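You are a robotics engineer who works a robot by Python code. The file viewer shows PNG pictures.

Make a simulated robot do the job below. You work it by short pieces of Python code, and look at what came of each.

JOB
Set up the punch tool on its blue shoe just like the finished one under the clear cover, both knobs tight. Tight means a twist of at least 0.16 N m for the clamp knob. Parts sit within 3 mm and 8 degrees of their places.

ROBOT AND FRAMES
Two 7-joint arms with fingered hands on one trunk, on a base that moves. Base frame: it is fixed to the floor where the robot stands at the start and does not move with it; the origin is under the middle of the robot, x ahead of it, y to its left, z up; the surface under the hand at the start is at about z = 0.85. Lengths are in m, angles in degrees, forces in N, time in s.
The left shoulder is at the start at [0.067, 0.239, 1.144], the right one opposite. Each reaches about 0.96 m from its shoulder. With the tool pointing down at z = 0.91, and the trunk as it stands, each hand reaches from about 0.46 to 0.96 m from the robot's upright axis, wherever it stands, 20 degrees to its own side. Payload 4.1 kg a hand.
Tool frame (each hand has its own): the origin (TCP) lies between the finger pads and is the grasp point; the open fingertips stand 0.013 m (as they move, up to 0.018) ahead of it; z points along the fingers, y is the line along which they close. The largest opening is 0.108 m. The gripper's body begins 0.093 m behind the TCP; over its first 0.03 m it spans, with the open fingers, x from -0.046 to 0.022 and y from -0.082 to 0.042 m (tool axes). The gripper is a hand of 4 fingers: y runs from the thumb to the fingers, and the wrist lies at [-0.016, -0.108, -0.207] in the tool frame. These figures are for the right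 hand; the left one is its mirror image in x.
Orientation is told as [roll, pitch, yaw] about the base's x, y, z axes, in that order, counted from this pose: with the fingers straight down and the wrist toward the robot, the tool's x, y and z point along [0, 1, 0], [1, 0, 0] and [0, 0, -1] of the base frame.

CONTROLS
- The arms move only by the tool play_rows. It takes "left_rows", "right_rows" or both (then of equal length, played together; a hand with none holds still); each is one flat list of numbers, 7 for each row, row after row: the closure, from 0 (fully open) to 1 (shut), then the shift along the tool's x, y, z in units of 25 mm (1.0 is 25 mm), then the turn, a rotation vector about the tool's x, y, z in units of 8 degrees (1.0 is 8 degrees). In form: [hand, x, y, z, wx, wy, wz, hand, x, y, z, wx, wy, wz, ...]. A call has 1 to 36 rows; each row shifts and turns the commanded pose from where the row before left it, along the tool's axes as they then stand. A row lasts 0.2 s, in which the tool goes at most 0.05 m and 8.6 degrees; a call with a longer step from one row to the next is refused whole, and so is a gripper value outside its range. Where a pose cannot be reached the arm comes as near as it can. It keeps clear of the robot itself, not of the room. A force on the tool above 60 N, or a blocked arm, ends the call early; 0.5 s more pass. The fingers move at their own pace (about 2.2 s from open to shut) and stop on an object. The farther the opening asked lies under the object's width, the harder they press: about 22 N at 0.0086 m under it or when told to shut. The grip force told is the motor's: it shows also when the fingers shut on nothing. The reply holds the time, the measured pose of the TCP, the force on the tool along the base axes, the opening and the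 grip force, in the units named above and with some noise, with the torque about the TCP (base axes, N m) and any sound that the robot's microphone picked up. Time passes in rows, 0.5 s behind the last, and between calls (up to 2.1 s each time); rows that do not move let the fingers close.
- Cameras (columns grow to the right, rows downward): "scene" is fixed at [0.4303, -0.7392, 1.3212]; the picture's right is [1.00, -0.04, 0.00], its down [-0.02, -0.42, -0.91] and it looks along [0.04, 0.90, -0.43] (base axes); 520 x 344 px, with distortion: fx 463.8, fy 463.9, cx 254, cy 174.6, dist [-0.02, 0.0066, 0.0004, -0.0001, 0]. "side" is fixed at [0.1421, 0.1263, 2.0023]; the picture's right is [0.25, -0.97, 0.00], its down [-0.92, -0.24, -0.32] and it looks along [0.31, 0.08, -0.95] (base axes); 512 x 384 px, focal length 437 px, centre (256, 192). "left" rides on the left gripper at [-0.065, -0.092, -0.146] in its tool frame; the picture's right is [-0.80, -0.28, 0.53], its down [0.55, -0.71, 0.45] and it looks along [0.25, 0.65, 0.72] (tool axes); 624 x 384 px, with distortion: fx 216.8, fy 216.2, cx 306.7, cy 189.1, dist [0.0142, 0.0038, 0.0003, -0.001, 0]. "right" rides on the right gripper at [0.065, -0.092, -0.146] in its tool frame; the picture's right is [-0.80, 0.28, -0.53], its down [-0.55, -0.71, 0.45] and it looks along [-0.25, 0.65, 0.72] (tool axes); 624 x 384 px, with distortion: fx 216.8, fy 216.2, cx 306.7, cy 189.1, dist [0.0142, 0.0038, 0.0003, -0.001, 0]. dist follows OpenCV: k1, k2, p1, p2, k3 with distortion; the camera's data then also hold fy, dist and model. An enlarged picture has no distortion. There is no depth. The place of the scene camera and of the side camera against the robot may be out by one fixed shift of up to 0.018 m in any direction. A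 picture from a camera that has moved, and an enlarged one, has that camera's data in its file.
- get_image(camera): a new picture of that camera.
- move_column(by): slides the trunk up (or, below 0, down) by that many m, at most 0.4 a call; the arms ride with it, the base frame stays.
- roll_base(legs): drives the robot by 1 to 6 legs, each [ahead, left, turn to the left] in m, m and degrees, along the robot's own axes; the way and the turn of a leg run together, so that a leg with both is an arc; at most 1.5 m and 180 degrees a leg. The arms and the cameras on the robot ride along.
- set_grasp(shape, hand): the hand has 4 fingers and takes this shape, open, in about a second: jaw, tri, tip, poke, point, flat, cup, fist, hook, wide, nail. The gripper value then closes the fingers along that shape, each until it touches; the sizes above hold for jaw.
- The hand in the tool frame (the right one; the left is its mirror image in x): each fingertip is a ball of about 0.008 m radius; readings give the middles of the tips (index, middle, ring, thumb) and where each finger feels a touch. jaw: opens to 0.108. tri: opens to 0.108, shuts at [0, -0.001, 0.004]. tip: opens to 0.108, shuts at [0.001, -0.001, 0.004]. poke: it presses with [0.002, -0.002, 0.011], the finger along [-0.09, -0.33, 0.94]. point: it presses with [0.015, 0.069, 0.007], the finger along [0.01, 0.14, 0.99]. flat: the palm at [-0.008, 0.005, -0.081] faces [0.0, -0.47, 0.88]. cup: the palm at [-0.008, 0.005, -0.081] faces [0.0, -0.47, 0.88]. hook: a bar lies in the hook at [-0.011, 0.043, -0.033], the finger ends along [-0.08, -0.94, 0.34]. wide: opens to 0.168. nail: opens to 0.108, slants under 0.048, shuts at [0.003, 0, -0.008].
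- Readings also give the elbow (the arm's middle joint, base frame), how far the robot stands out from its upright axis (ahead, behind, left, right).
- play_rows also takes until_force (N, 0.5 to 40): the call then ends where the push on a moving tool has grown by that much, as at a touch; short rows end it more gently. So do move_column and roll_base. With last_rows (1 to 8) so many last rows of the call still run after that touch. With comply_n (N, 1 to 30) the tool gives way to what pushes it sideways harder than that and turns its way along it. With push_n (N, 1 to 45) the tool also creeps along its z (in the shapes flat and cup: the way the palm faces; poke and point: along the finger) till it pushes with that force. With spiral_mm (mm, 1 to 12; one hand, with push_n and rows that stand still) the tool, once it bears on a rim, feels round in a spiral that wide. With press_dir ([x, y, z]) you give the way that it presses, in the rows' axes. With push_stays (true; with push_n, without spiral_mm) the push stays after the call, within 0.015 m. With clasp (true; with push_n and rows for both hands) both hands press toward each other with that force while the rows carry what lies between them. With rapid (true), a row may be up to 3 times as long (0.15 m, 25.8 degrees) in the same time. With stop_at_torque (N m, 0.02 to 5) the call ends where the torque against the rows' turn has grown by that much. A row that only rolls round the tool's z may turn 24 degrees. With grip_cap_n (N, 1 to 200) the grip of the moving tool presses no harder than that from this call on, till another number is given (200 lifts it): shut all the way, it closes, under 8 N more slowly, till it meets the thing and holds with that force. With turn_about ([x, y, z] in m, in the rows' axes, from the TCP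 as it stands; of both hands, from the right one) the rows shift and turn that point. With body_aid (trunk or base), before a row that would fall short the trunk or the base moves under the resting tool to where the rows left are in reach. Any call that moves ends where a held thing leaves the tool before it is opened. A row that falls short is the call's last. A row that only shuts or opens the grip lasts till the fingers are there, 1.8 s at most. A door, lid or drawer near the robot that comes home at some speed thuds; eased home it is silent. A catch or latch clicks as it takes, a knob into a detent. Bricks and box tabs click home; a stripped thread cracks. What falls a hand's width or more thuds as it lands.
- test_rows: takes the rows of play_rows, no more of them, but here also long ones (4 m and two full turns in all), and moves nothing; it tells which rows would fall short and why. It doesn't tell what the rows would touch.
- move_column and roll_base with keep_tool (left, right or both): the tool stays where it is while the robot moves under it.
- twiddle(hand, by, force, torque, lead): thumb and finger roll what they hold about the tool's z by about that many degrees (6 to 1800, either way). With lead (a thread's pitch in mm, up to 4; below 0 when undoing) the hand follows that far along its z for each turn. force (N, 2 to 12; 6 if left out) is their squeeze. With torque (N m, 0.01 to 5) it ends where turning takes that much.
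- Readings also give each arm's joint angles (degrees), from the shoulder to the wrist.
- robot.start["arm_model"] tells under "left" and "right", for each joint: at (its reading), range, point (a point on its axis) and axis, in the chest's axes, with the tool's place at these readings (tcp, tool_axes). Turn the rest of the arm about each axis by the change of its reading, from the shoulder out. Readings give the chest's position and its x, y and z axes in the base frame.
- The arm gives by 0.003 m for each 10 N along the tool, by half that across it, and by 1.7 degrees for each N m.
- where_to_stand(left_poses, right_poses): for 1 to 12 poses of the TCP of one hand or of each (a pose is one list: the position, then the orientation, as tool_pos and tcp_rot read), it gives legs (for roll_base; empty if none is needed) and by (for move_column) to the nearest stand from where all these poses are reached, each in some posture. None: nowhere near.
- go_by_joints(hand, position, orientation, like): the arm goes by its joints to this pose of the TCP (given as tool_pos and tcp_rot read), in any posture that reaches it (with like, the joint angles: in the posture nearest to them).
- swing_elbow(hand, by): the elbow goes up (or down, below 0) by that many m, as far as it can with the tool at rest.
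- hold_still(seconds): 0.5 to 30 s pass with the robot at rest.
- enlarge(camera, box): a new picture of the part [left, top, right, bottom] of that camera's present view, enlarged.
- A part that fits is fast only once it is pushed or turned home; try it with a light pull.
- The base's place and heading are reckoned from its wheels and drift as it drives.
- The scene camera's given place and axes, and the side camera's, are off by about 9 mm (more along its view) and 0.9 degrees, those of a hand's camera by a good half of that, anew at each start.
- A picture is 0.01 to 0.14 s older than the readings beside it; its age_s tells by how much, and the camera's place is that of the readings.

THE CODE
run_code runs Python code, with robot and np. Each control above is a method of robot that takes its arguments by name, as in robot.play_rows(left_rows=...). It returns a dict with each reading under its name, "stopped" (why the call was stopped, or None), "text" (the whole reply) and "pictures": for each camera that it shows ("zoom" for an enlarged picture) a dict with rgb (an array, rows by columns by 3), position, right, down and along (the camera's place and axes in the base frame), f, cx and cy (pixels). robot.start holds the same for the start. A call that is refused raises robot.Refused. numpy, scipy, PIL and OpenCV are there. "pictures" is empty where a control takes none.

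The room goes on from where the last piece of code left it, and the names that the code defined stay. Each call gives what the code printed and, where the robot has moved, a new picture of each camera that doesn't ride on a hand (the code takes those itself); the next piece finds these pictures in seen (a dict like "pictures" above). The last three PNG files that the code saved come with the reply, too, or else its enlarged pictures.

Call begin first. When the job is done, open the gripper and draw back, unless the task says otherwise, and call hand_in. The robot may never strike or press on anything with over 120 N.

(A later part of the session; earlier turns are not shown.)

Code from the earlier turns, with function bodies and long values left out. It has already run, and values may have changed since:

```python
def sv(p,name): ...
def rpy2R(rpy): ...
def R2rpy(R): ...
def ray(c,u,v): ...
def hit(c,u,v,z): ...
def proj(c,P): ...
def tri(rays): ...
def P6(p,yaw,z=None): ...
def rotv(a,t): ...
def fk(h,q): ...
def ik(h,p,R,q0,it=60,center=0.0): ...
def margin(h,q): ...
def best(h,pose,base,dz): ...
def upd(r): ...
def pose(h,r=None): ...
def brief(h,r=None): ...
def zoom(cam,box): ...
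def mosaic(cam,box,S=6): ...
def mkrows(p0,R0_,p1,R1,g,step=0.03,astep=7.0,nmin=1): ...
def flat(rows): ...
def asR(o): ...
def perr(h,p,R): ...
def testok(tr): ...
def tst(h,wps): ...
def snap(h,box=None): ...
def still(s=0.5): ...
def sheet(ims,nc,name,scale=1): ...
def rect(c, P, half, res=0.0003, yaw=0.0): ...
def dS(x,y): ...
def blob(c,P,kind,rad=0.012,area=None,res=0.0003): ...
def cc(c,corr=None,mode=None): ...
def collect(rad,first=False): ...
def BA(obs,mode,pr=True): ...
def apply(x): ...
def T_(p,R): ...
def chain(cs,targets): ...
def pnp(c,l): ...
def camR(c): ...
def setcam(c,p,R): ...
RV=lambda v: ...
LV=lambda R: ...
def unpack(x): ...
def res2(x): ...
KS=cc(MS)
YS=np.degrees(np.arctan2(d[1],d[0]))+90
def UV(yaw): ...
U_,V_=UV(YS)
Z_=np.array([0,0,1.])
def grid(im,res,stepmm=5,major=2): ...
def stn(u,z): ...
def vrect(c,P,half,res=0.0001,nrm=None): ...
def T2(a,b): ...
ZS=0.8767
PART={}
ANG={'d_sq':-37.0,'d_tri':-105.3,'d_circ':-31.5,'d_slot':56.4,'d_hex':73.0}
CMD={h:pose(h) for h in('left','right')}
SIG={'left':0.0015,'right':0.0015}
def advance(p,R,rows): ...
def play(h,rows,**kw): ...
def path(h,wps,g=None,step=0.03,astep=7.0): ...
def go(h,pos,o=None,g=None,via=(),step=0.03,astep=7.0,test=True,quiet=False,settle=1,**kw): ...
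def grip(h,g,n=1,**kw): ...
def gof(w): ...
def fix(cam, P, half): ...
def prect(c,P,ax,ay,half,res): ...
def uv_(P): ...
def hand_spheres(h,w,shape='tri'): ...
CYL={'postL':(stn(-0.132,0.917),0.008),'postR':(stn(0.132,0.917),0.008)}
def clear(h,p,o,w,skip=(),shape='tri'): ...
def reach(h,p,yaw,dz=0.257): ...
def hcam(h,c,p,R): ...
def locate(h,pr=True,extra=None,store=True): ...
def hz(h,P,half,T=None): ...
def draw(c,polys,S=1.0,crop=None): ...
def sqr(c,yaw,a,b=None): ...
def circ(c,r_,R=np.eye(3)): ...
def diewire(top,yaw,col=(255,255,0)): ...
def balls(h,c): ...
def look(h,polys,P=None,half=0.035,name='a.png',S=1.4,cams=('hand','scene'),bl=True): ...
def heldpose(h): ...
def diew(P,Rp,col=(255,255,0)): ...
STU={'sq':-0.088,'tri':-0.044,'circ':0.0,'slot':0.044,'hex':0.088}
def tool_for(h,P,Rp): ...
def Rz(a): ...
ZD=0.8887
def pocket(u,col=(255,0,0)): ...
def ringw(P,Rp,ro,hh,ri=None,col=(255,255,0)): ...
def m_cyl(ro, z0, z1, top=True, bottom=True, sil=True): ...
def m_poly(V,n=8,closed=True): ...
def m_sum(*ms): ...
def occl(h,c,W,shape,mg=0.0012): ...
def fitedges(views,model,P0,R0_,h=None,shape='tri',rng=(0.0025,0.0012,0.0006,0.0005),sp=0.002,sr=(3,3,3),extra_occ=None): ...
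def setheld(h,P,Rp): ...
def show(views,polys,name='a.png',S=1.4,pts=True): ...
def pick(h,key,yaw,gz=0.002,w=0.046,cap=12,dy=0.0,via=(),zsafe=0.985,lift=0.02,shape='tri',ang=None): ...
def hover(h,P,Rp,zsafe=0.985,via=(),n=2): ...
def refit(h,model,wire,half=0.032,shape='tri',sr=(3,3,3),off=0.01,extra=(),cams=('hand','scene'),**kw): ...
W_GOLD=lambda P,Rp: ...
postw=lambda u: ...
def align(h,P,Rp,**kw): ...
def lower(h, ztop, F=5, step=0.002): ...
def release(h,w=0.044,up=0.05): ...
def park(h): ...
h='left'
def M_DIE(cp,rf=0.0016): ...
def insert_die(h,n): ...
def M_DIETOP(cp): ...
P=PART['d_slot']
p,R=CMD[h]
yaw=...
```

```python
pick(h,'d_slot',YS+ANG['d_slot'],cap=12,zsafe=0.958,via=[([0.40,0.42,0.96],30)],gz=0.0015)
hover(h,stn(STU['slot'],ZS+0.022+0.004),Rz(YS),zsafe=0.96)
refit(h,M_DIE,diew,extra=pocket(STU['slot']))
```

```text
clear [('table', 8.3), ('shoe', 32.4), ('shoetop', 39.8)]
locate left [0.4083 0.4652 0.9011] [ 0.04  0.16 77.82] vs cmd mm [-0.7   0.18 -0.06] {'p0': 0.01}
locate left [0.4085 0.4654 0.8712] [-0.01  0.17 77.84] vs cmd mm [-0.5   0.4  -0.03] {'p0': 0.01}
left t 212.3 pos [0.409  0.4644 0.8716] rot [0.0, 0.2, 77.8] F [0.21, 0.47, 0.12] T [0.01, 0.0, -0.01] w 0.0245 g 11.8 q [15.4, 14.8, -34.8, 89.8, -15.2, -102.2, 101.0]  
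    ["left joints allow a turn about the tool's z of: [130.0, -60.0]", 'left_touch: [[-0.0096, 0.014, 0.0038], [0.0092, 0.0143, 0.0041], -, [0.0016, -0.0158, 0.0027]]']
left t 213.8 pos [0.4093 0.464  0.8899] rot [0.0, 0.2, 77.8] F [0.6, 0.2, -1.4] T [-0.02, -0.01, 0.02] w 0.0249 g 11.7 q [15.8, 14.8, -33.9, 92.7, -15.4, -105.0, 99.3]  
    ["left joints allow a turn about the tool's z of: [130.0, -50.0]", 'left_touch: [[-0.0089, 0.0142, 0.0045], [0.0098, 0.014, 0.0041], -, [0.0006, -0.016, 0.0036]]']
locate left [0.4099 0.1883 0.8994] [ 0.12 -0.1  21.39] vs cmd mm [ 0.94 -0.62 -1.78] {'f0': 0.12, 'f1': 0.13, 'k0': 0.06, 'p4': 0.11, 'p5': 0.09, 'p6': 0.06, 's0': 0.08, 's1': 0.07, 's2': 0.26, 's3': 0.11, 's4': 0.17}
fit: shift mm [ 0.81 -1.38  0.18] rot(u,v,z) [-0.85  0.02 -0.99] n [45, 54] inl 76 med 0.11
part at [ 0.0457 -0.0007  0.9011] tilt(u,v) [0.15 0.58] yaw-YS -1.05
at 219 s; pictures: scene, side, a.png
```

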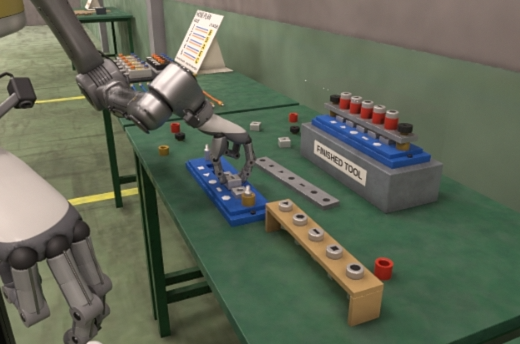

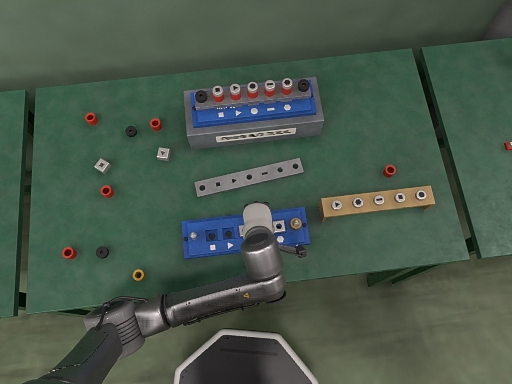

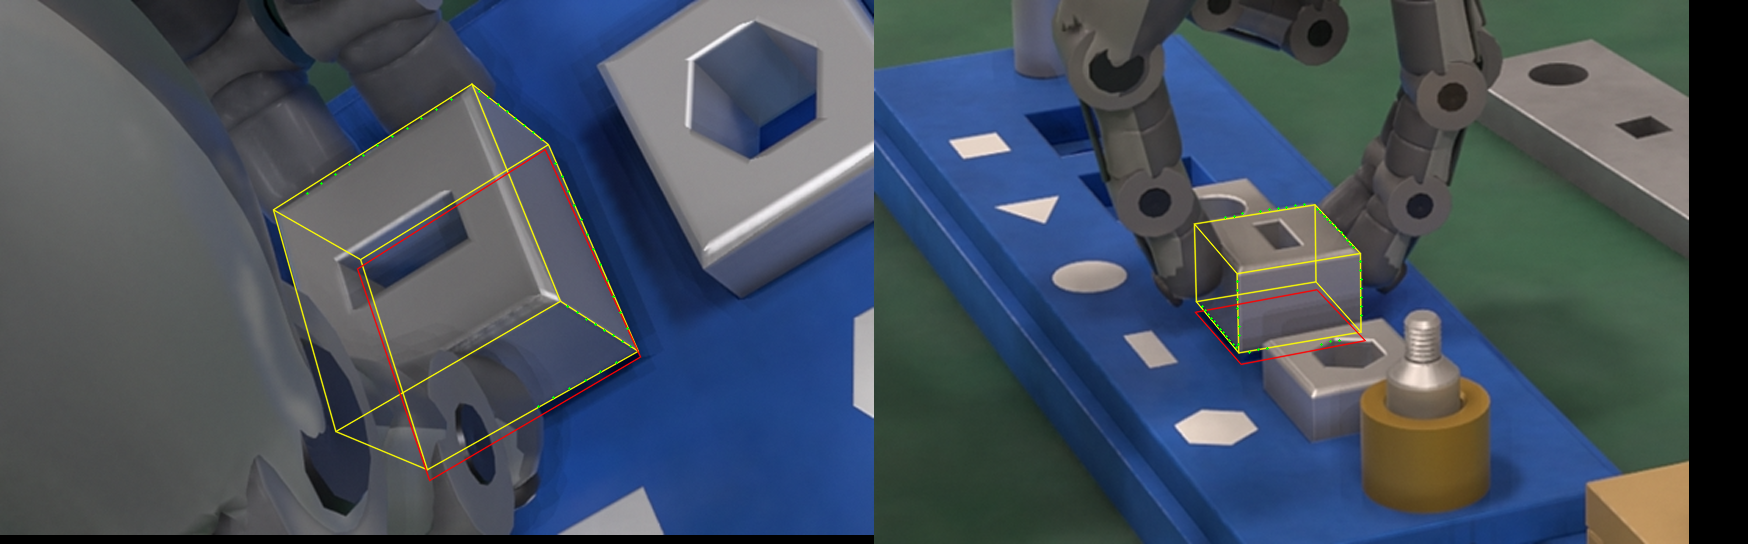

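```python
insert_die(h,'slot')
```

```text
locate left [0.4103 0.1897 0.8991] [-0.01 -0.52 22.36] vs cmd mm [ 0.35 -0.52  0.12] {'f0': 0.03, 'f1': 0.18, 'f3': 0.16, 'k0': 0.08, 'p4': 0.1, 'p5': 0.1, 'p6': 0.04, 's0': 0.2, 's1': 0.07, 's2': 0.25, 's3': 0.11, 's4': 0.16}
fit: shift mm [-0.24 -0.04  0.24] rot(u,v,z) [-0.36 -0.77  0.6 ] n [45, 53] inl 72 med 0.16
part at [0.0444 0.0001 0.9011] tilt(u,v) [-0.76  0.52] yaw-YS 0.52
left t 223.0 pos [0.4096 0.1911 0.8953] rot [0.7, -1.1, 22.1] F [0.3, -1.3, 1.0] T [-0.01, 0.04, 0.03] w 0.0243 g 12.1 q [21.8, 9.0, -63.3, 96.2, -14.6, -91.2, 80.2] STOP: stopped in row 5 (left hand): the force on the tool changed by as much as was asked; the commanded pose now lies on the row's line, as far along as the tool got
    ["left joints allow a turn about the tool's z of: [110.0, -30.0]", "stopped in row 5 (left hand): the force on the tool changed by as much as was asked; the commanded pose now lies on the row's line, as far along as the tool got", 'left_touch: [[-0.009, 0.0139, 0.0048], [0.0096, 0.0141, 0.0041], -, [0.0011, -0.016, 0.003]]']
part top z 0.8972 asked 0.8892
locate left [0.4101 0.1901 0.8957] [ 0.76 -1.01 22.07] vs cmd mm [0.03 0.12 0.44] {'f0': 0.04, 'f1': 0.16, 'p4': 0.13, 'p5': 0.02, 'p6': 0.04, 's0': 0.21, 's1': 0.05, 's2': 0.24, 's3': 0.11, 's4': 0.09}
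fit: shift mm [ 0.37 -0.05  0.04] rot(u,v,z) [-0.56  2.44  0.14] n [19, 28] inl 33 med 0.12
part at [0.0443 0.     0.8977] tilt(u,v) [2.45 0.61] yaw-YS 0.4
not in
at 224 s; pictures: scene, side, a.png
```

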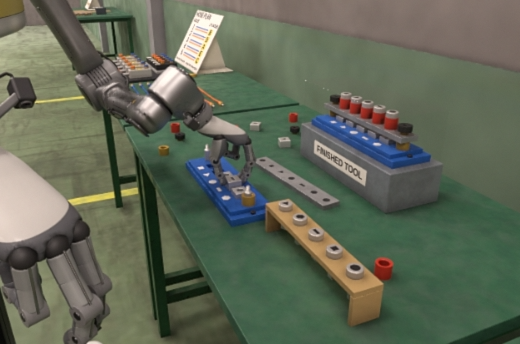

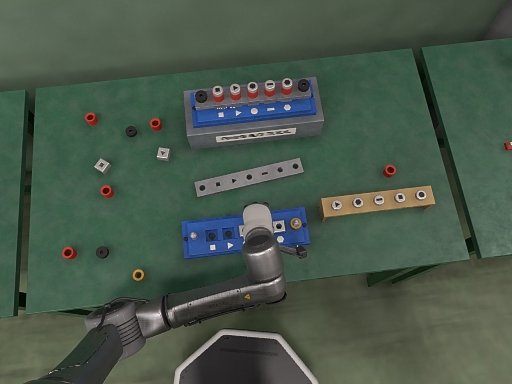

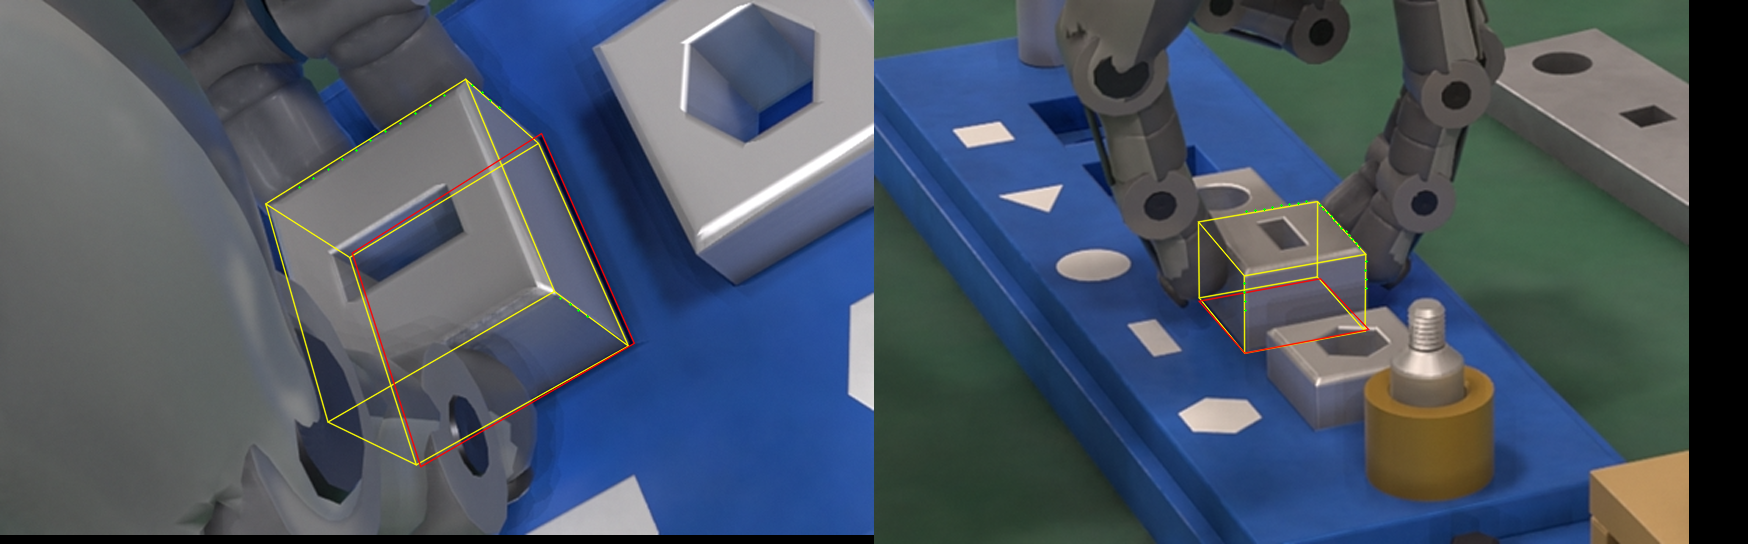

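```python
p,R=CMD[h];R2=RV(V_*np.radians(-0.8))@R
go(h,p+U_*0.0005+Z_*0.0003,R2,test=False)
r=lower(h,ZD+0.0005,F=6,step=0.001);locate(h)
P,Rp=refit(h,M_DIETOP,diew,extra=pocket(0.044),sr=(1,1,1))
```

```text
left t 224.4 pos [0.4098 0.1913 0.8965] rot [0.1, -1.2, 22.0] F [-0.4, -0.3, -1.2] T [0.01, -0.03, -0.03] w 0.025 g 11.7 q [21.6, 9.2, -63.3, 96.5, -14.8, -90.7, 80.5]  
    ["left joints allow a turn about the tool's z of: [110.0, -30.0]", 'left_touch: [[-0.0088, 0.0138, 0.0038], [0.0098, 0.0139, 0.0041], -, [0.0015, -0.016, 0.0029]]']
left t 227.0 pos [0.4091 0.1896 0.8901] rot [0.1, -1.1, 22.0] F [0.3, -1.0, -0.1] T [-0.05, 0.04, -0.02] w 0.0254 g 11.9 q [21.3, 9.1, -63.3, 95.6, -15.0, -89.7, 80.8] STOP: stopped in row 10 (left hand): the force on the tool changed by as much as was asked; the commanded pose now lies on the row's line, as far along as the tool got
    ["left joints allow a turn about the tool's z of: [110.0, -30.0]", "stopped in row 10 (left hand): the force on the tool changed by as much as was asked; the commanded pose now lies on the row's line, as far along as the tool got", 'left_touch: [[-0.0085, 0.013, 0.0035], [0.0101, 0.014, 0.0043], -, [0.001, -0.0163, 0.0035]]']
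part top z 0.8921 asked 0.8892
locate left [0.4103 0.1904 0.8899] [ 0.1  -1.11 22.08] vs cmd mm [ 0.04  0.75 -0.23] {'f0': 0.24, 'f1': 0.28, 'f3': 0.15, 'p4': 0.12, 'p5': 0.13, 'p6': 0.02, 's0': 0.11, 's1': 0.06, 's2': 0.18, 's3': 0.23, 's4': 0.13}
fit: shift mm [-0.16 -0.18 -0.42] rot(u,v,z) [ 0.33 -0.1  -0.04] n [19, 29] inl 44 med 0.11
part at [0.0439 0.0002 0.8914] tilt(u,v) [1.7  0.16] yaw-YS 0.34
at 228 s; pictures: scene, side, a.png
```

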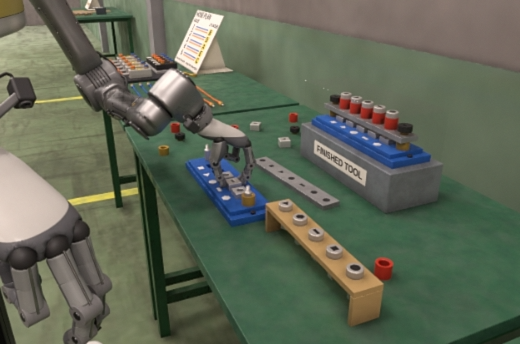

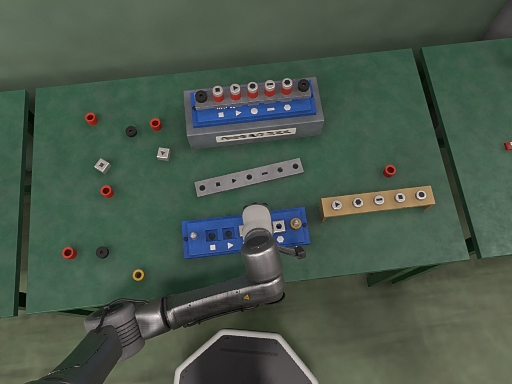

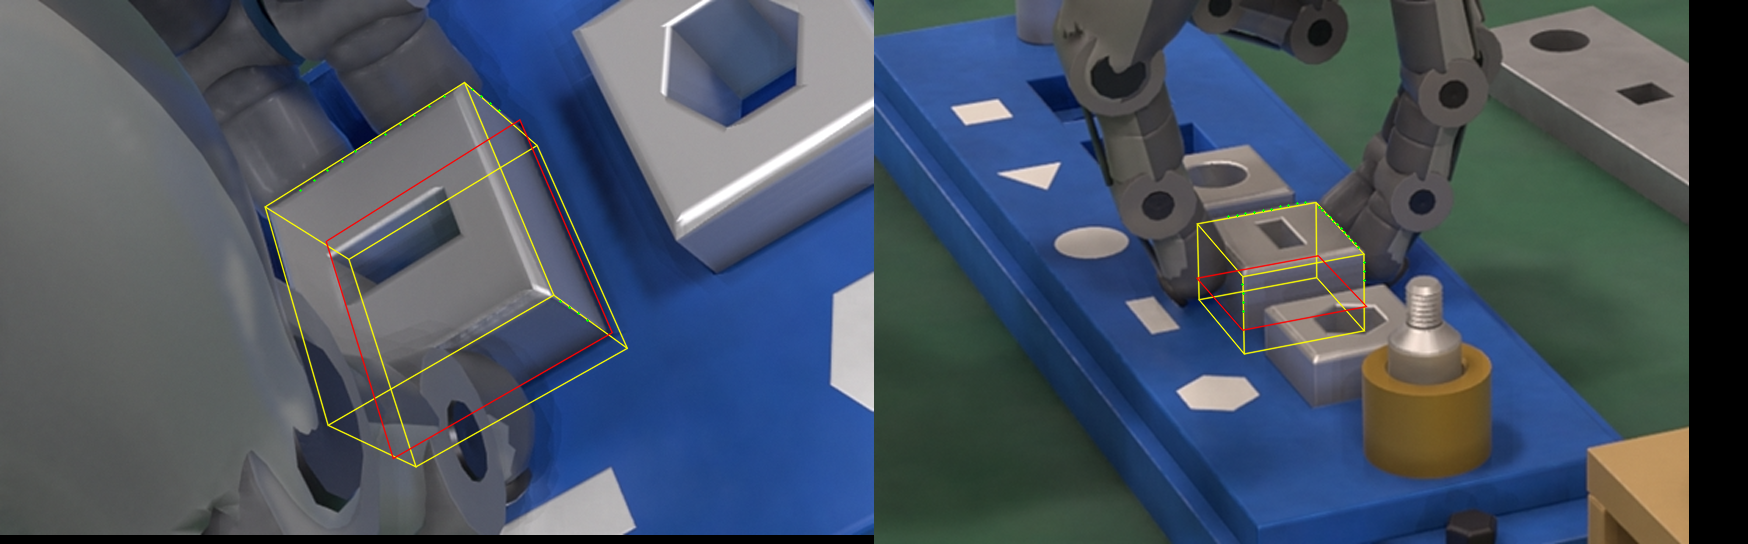

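```python
release(h);locate(h);CYL['D_slot']=(stn(0.044,ZD),0.02)
look(h,diew(stn(0.044,ZD),Rz(YS)),P=stn(0.044,ZD),half=0.03,bl=False,name='b.png')
pick(h,'d_sq',YS+ANG['d_sq'],cap=12,zsafe=0.962,via=[([0.40,0.45,0.965],10)],gz=0.001)
hover(h,stn(STU['sq'],ZS+0.022+0.005),Rz(YS),zsafe=0.965)
refit(h,M_DIE,diew,extra=pocket(STU['sq']))
```

```text
left t 229.4 pos [0.409  0.1898 0.8904] rot [0.1, -1.2, 22.0] F [0.05, -0.25, 0.39] T [-0.01, 0.05, 0.02] w 0.046 g 0.1 q [21.3, 9.1, -63.3, 95.6, -15.1, -89.7, 80.8]  
    ["left joints allow a turn about the tool's z of: [110.0, -30.0]", 'left_touch: [-, -, -, [-0.0011, -0.038, 0.0131]]']
locate left [0.4099 0.1904 0.9394] [ 0.11 -1.15 22.08] vs cmd mm [-0.45 -0.01 -0.44] {'f0': 0.19, 'f1': 0.09, 'f3': 0.12, 'k0': 0.04, 'p4': 0.11, 'p5': 0.04, 'p6': 0.05, 's0': 0.09, 's1': 0.05, 's2': 0.1, 's3': 0.03, 's4': 0.11}
clear [('table', 8.8), ('red3', 37.1), ('knobB', 55.5)]
locate left [0.4759 0.6622 0.901 ] [ -0.04   0.03 -15.45] vs cmd mm [ 0.44  0.13 -0.71] {'p0': 0.01}
locate left [0.4751 0.6612 0.8707] [ -0.08   0.   -15.44] vs cmd mm [-0.36 -0.83 -0.98] {}
left t 242.6 pos [0.4745 0.6627 0.8708] rot [0.0, 0.0, -15.5] F [-0.09, 0.11, 0.3] T [-0.01, 0.0, 0.0] w 0.0258 g 11.5 q [28.5, 54.8, -48.3, 76.9, 67.5, -32.1, -5.9]  
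    ["left joints allow a turn about the tool's z of: [50.0, -150.0]", 'left_touch: [[-0.0105, 0.0136, 0.0043], [0.0091, 0.0141, 0.0051], -, [0.0014, -0.017, 0.0031]]']
left t 244.1 pos [0.4762 0.662  0.8902] rot [0.0, 0.0, -15.5] F [-0.2, 0.3, -1.8] T [0.02, -0.02, 0.02] w 0.0251 g 12.3 q [28.4, 56.6, -47.5, 80.2, 66.6, -33.7, -3.6]  
    ["left joints allow a turn about the tool's z of: [60.0, -160.0]", 'left_touch: [[-0.0088, 0.013, 0.0036], [0.0089, 0.0142, 0.0038], -, [0.0015, -0.0157, 0.003]]']
locate left [0.3604 0.311  0.9022] [ 0.22  0.11 21.16] vs cmd mm [-0.12 -0.1  -0.55] {'f0': 0.16, 'p1': 0.13, 'p2': 0.09, 'p3': 0.15, 'p4': 0.07, 'p5': 0.08, 'p6': 0.0, 's0': 0.05, 's1': 0.05, 's2': 0.06, 's3': 0.01, 's4': 0.11}
fit: shift mm [-0.04 -1.84  0.23] rot(u,v,z) [-1.51 -0.1  -2.03] n [40, 61] inl 75 med 0.09
part at [-0.088  -0.002   0.9034] tilt(u,v) [0.16 1.61] yaw-YS -2.36
at 251 s; pictures: scene, side, b.png, a.png
```

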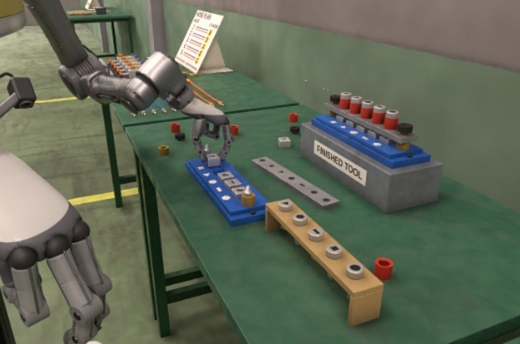

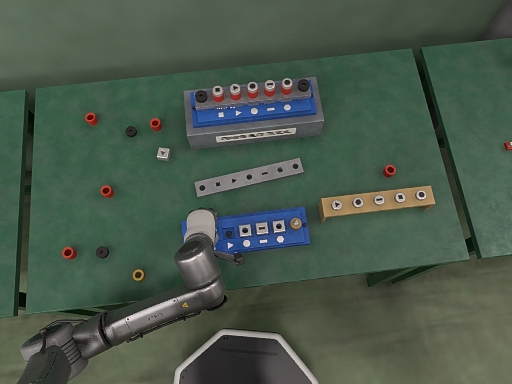

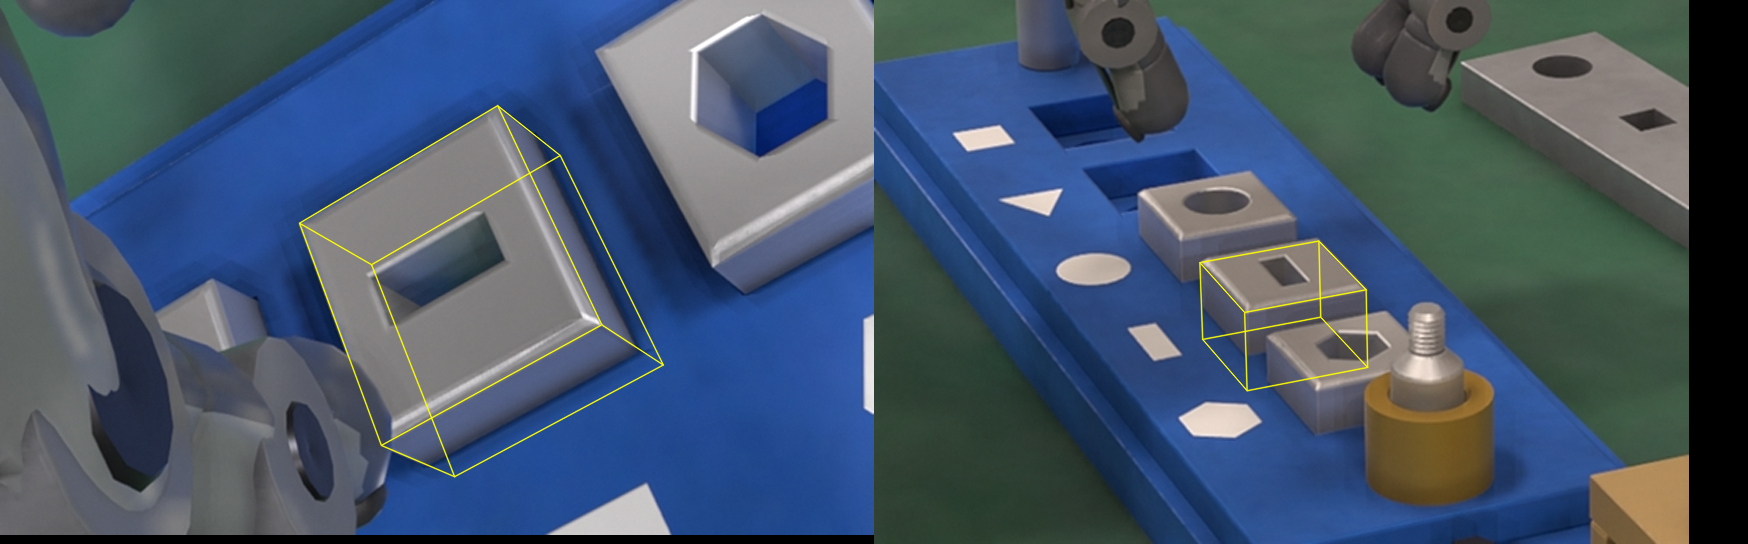

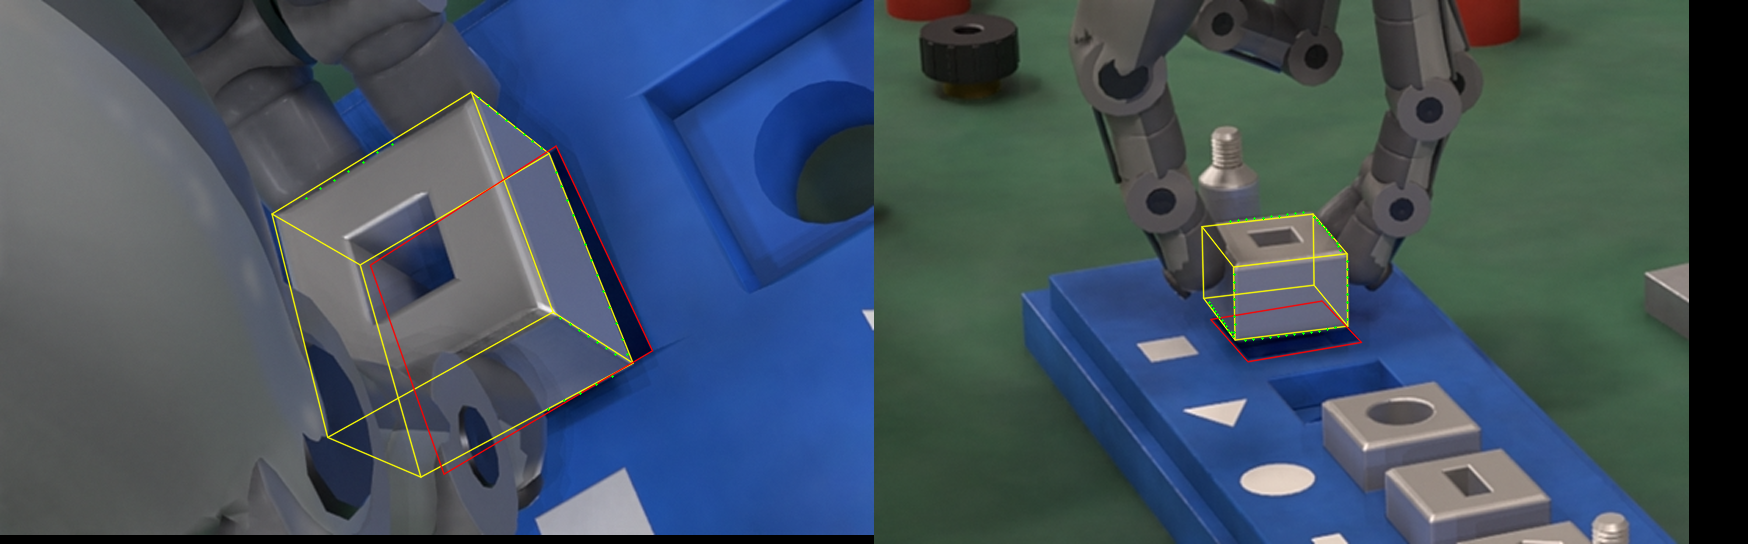

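```python
def insert_die(h,n):
    u=STU[n]
    align(h,stn(u,ZS+0.022+0.0025),Rz(YS));locate(h)
    refit(h,M_DIE,diew,extra=pocket(u),sr=(0.6,0.6,1),sp=0.0006)
    align(h,stn(u,ZS+0.022+0.0012),Rz(YS))
    r=lower(h,ZD+0.0012,F=6,step=0.001);locate(h)
    P,Rp=refit(h,M_DIETOP,diew,extra=pocket(u),sr=(1,1,1))
    if P[2]<ZD+0.0045:
        release(h);locate(h);CYL['D_'+n]=(stn(u,ZD),0.02)
        look(h,diew(stn(u,ZD),Rz(YS)),P=stn(u,ZD),half=0.03,bl=False,name='b.png')
        return True
    print('not in');return False
insert_die(h,'sq')
```

```text
locate left [0.3625 0.3122 0.8999] [ 0.04 -1.74 23.62] vs cmd mm [ 0.18  0.43 -0.16] {'f0': 0.08, 'p1': 0.1, 'p2': 0.17, 'p3': 0.08, 'p4': 0.09, 'p5': 0.07, 'p6': 0.08, 's0': 0.05, 's1': 0.02, 's2': 0.08, 's3': 0.05}
fit: shift mm [-0.05 -0.03 -0.15] rot(u,v,z) [ 0.13  0.   -0.19] n [41, 62] inl 68 med 0.12
part at [-0.0884  0.0003  0.9009] tilt(u,v) [-0.03 -0.38] yaw-YS -0.1
left t 256.9 pos [0.3628 0.3128 0.8903] rot [-0.3, -1.6, 23.6] F [0.1, -0.4, -0.2] T [0.0, 0.03, 0.0] w 0.024 g 11.8 q [11.4, 23.8, -57.3, 110.2, -15.2, -85.7, 77.1]  
    ["left joints allow a turn about the tool's z of: [110.0, -60.0]", 'left_touch: [[-0.0098, 0.0131, 0.0051], [0.0102, 0.0132, 0.004], -, [0.0013, -0.0183, 0.0039]]']
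part top z 0.8899 asked 0.8899
locate left [0.3627 0.3122 0.89  ] [-0.39 -1.33 23.7 ] vs cmd mm [0.39 0.43 1.1 ] {'p1': 0.05, 'p2': 0.14, 'p3': 0.07, 'p4': 0.05, 'p5': 0.04, 'p6': 0.04, 's0': 0.99, 's1': 0.13, 's2': 0.03, 's3': 0.03}
fit: shift mm [ 0.28 -0.77 -0.19] rot(u,v,z) [0.43 1.47 0.08] n [19, 30] inl 41 med 0.03
part at [-0.088  -0.0003  0.8908] tilt(u,v) [ 1.   -0.42] yaw-YS 0.04
left t 259.3 pos [0.3625 0.3132 0.8906] rot [-0.2, -1.3, 23.7] F [0.15, 0.05, 1.96] T [-0.02, 0.13, -0.03] w 0.0457 g 0.0 q [11.5, 23.8, -57.2, 110.3, -14.9, -85.9, 76.9]  
    ["left joints allow a turn about the tool's z of: [110.0, -60.0]", 'left_touch: [-, -, -, [-0.0001, -0.0386, 0.0133]]']
locate left [0.363  0.3124 0.9386] [-0.29 -1.36 23.69] vs cmd mm [ 0.34  0.21 -1.37] {'f0': 0.06, 'f1': 0.07, 'f2': 0.07, 'p1': 0.12, 'p2': 0.1, 'p3': 0.05, 'p4': 0.09, 'p5': 0.1, 'p6': 0.01, 's0': 0.05, 's1': 0.03, 's2': 0.08, 's3': 0.04, 's4': 0.12}
at 262 s; pictures: scene, side, a.png, b.png
```

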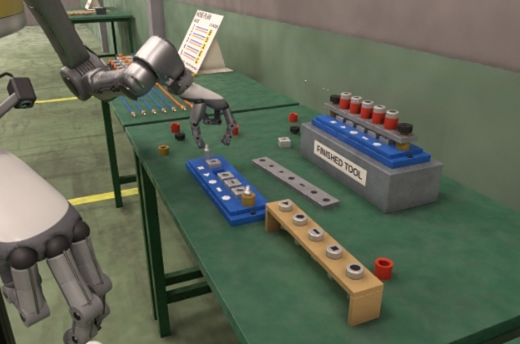

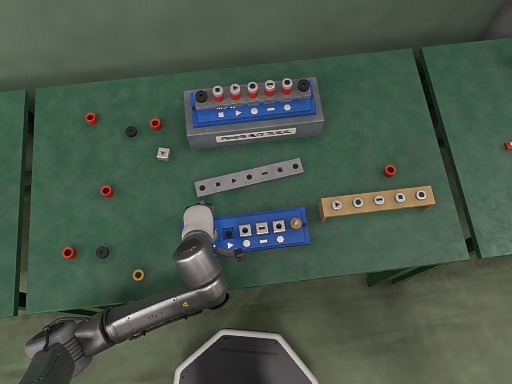

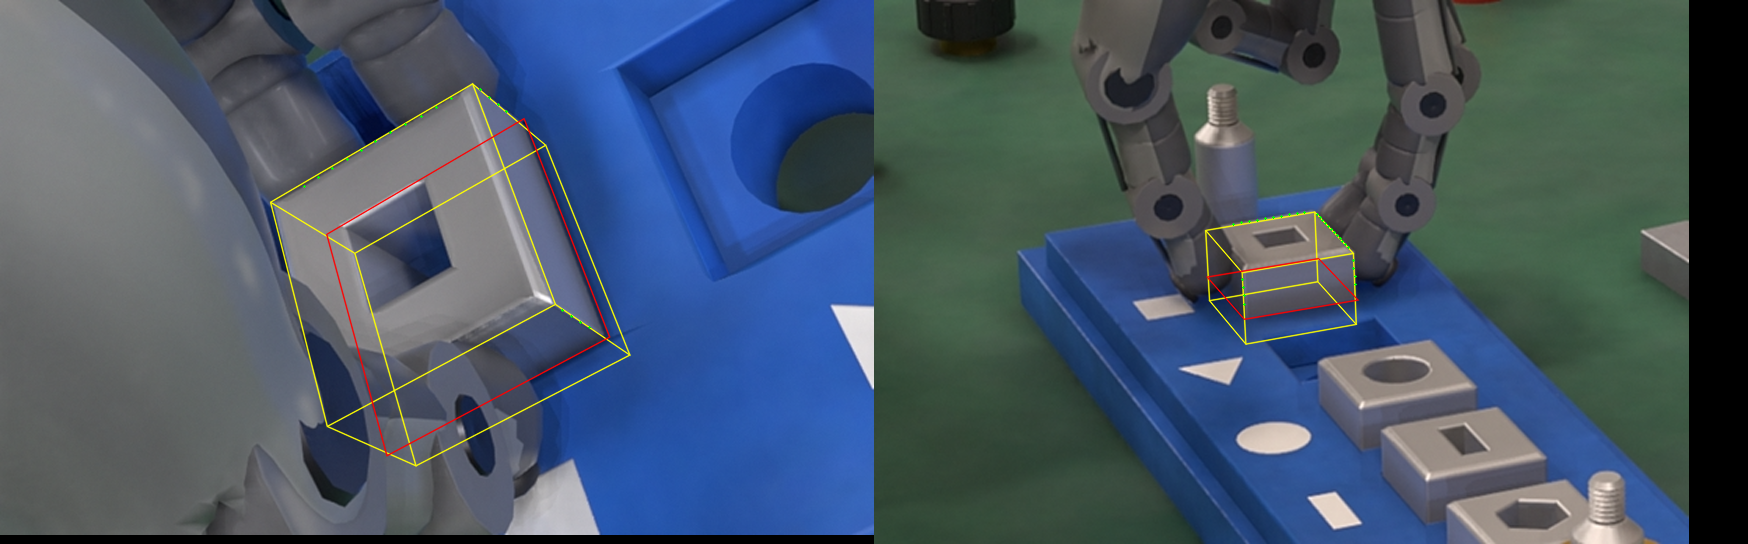

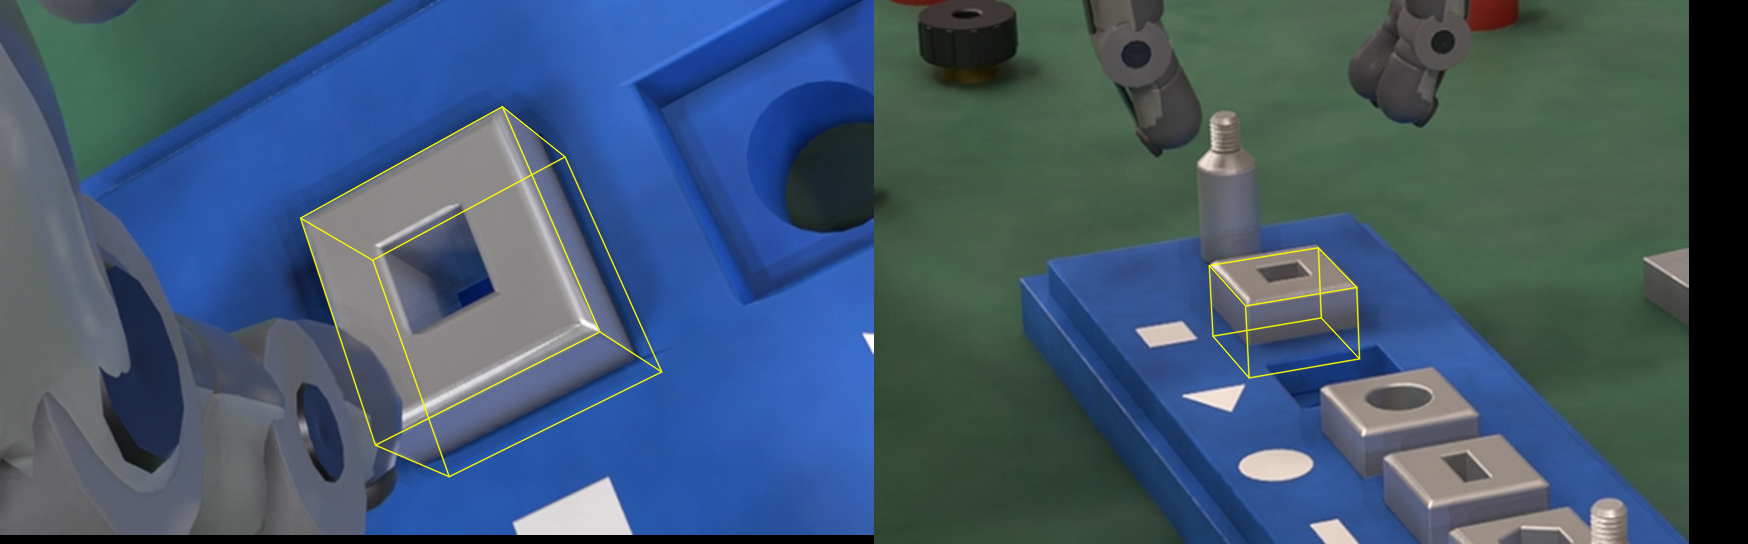

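```python
P=PART['d_tri'];p,R=CMD[h];yaw=YS+ANG['d_tri']
print(tst(h,[([p[0],p[1],0.965],None),([0.42,0.48,0.965],-10),([0.46,0.51,0.965],yaw),([P[0],P[1],0.95],yaw),(P,yaw)]))
for dz in(0.257,0.2,0.15,0.1): print(dz,reach(h,P,yaw,dz),reach(h,P+Z_*0.08,yaw,dz))
print(clear(h,P,yaw,0.046,('d_tri',)),clear(h,P+Z_*0.05,yaw,0.046,('d_tri',)))
```

```text
left hand would fall short: row 21 (row 21: the arm is stretched; short by 0.012 m and 0.0 degrees; the last pose is in reach with the trunk moved by -0.05 m; with body_aid the robot looks for a place from which the rows are in reach)
0.257 None (36, [55, 35, -44, 46, 98, -78, -86])
0.2 (36, [55, 31, -42, 39, 96, -78, -90]) (35, [56, 41, -45, 57, 101, -79, -78])
0.15 (36, [55, 38, -45, 52, 99, -79, -82]) (34, [58, 45, -46, 63, 103, -81, -73])
0.1 (35, [57, 42, -45, 60, 102, -80, -76]) (32, [61, 48, -46, 67, 106, -83, -69])
[('table', 9.8), ('ped', 15.6), ('plate0', 45.1)] [('ped', 15.6), ('table', 59.8), ('red1', 73.0)]
at 262 s; pictures: scene, side
```

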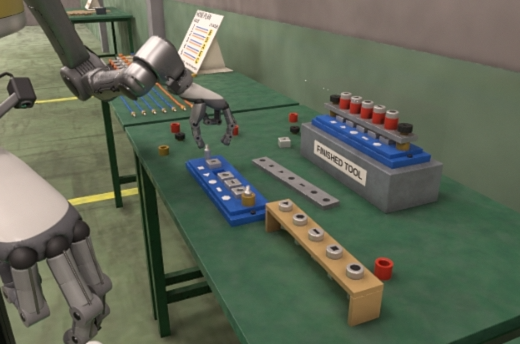

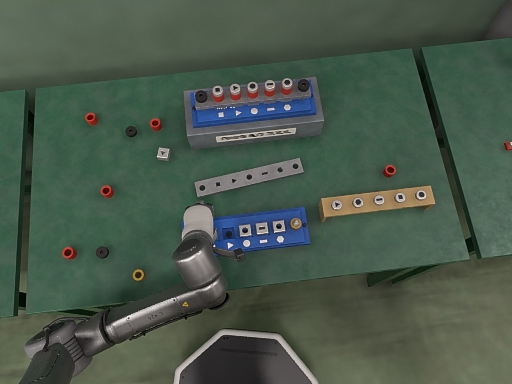

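```python
print('cover corner',uv_(hit(KS,506*1.5,171*1.5,1.06)))
def column(by):
    r=upd(robot.move_column(by=by))
    for hh in CMD: CMD[hh]=(CMD[hh][0]+Z_*by,CMD[hh][1]);SIG[hh]=0.002;print(hh,CMD[hh][0],pose(hh)[0])
go(h,[0.45,0.52,1.03],yaw,via=[([p[0],p[1],0.97],None),([0.42,0.48,1.0],-10)],g=gof(0.046))
column(-0.07);locate(h)
go(h,[P[0],P[1],0.95],yaw,until_force=6,step=0.01);locate(h)
look(h,diewire(P,yaw),P=P+Z_*0.03,half=0.08,bl=False)
```

```text
cover corner [-0.1187  0.263   1.06  ]
left t 266.3 pos [0.4494 0.5197 1.0295] rot [0.0, -0.3, -83.7] F [0.4, 1.0, -0.5] T [0.03, -0.02, -0.04] w 0.0441 g 0.0 q [44.4, 59.7, -46.7, 91.3, 105.6, -70.2, -65.3]  
    ["left joints allow a turn about the tool's z of: [130.0, -200.0]"]
left [0.45 0.52 0.96] [0.4487 0.5197 0.9607]
right [ 0.27 -0.42  0.98] [ 0.2706 -0.4208  0.9786]
locate left [0.4477 0.5203 0.9602] [ -0.16  -0.11 -83.39] vs cmd mm [-2.27  0.35  0.21] {'s0': 0.64, 's1': 0.11, 's2': 0.02, 's3': 0.1}
left t 273.0 pos [0.5546 0.5096 0.9503] rot [0.1, 0.4, -84.0] F [0.0, 0.5, 0.0] T [-0.01, 0.02, -0.01] w 0.0441 g 0.0 q [56.5, 43.7, -48.9, 62.1, 103.7, -76.9, -75.3]  
    ["left joints allow a turn about the tool's z of: [30.0, -240.0]"]
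locate left [0.553  0.5079 0.9503] [  0.09   0.27 -84.04] vs cmd mm [ 0.89 -1.18  0.26] {'k0': 0.17, 's1': 0.13, 's3': 0.02}
at 274 s; pictures: scene, side, a.png
```

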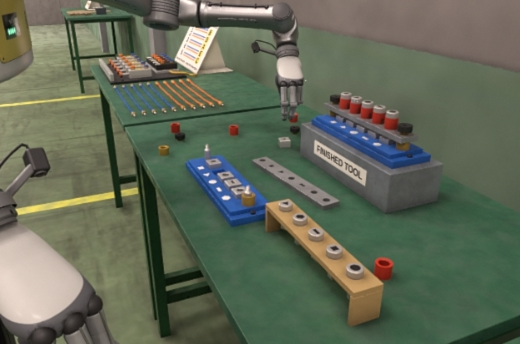

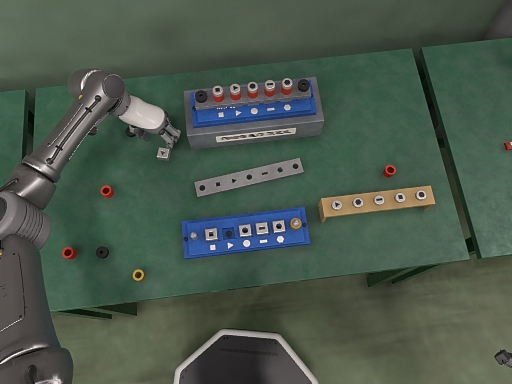

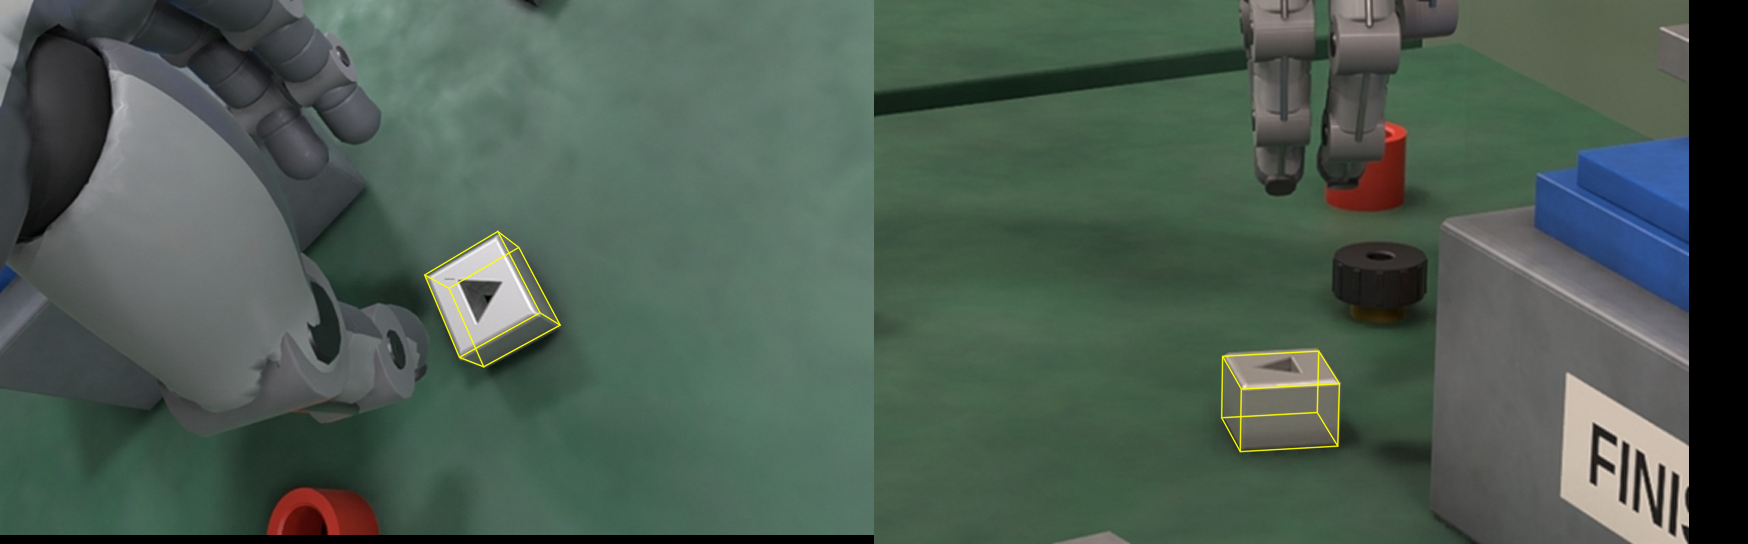

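```python
pick(h,'d_tri',yaw,cap=12,zsafe=0.95,gz=0.001)
go(h,[0.45,0.50,0.915],yaw,step=0.015,quiet=True)
column(0.07)
hover(h,stn(STU['tri'],ZS+0.022+0.005),Rz(YS),zsafe=0.975,via=[([0.42,0.45,0.98],-10)])
refit(h,M_DIE,diew,extra=pocket(STU['tri']))
```

```text
clear [('table', 8.8), ('ped', 15.6), ('plate0', 44.8)]
locate left [0.5517 0.5094 0.9021] [ -0.04  -0.18 -84.02] vs cmd mm [-0.42  0.32  0.4 ] {'f1': 0.03, 'f3': 0.05, 'p0': 0.05, 's1': 0.05}
locate left [0.5523 0.5086 0.8714] [ -0.14  -0.15 -83.43] vs cmd mm [ 0.14 -0.5  -0.33] {'f0': 0.07, 'f1': 0.08, 'f3': 0.21, 'p0': 0.01}
left t 279.3 pos [0.5525 0.5088 0.8701] rot [-0.2, -0.2, -83.6] F [-0.01, 0.03, 0.18] T [0.0, 0.01, 0.03] w 0.0255 g 11.9 q [54.4, 36.0, -48.3, 48.2, 101.4, -74.9, -85.3]  
    ["left joints allow a turn about the tool's z of: [10.0, -220.0]", 'left_touch: [[-0.0094, 0.0132, 0.0047], [0.0107, 0.0145, 0.0048], -, [0.0007, -0.0153, 0.0029]]']
left t 280.8 pos [0.5533 0.5088 0.8916] rot [-0.2, -0.2, -83.5] F [0.2, -0.1, -1.9] T [0.02, 0.03, 0.0] w 0.0246 g 12.3 q [55.2, 38.9, -50.1, 52.9, 103.4, -74.7, -82.1]  
    ["left joints allow a turn about the tool's z of: [10.0, -220.0]", 'left_touch: [[-0.0104, 0.0132, 0.0038], [0.0102, 0.0143, 0.0042], -, [0.0008, -0.0175, 0.0043]]']
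left [0.45  0.5   0.985] [0.4513 0.5005 0.9821]
right [ 0.27 -0.42  1.05] [ 0.2711 -0.42    1.0478]
locate left [0.3782 0.2712 0.9014] [-0.1  -0.35 21.82] vs cmd mm [ 1.06  0.73 -0.93] {'f0': 0.09, 'f1': 0.16, 'p3': 0.11, 'p4': 0.08, 'p5': 0.07, 'p6': 0.04, 's0': 0.08, 's1': 0.02, 's2': 0.07, 's3': 0.14, 's4': 0.12}
fit: shift mm [ 0.02 -1.85  0.62] rot(u,v,z) [-0.52 -0.18 -0.87] n [44, 62] inl 77 med 0.16
part at [-0.0443 -0.0006  0.9034] tilt(u,v) [-0.13  0.32] yaw-YS -0.92
at 292 s; pictures: scene, side, a.png
```

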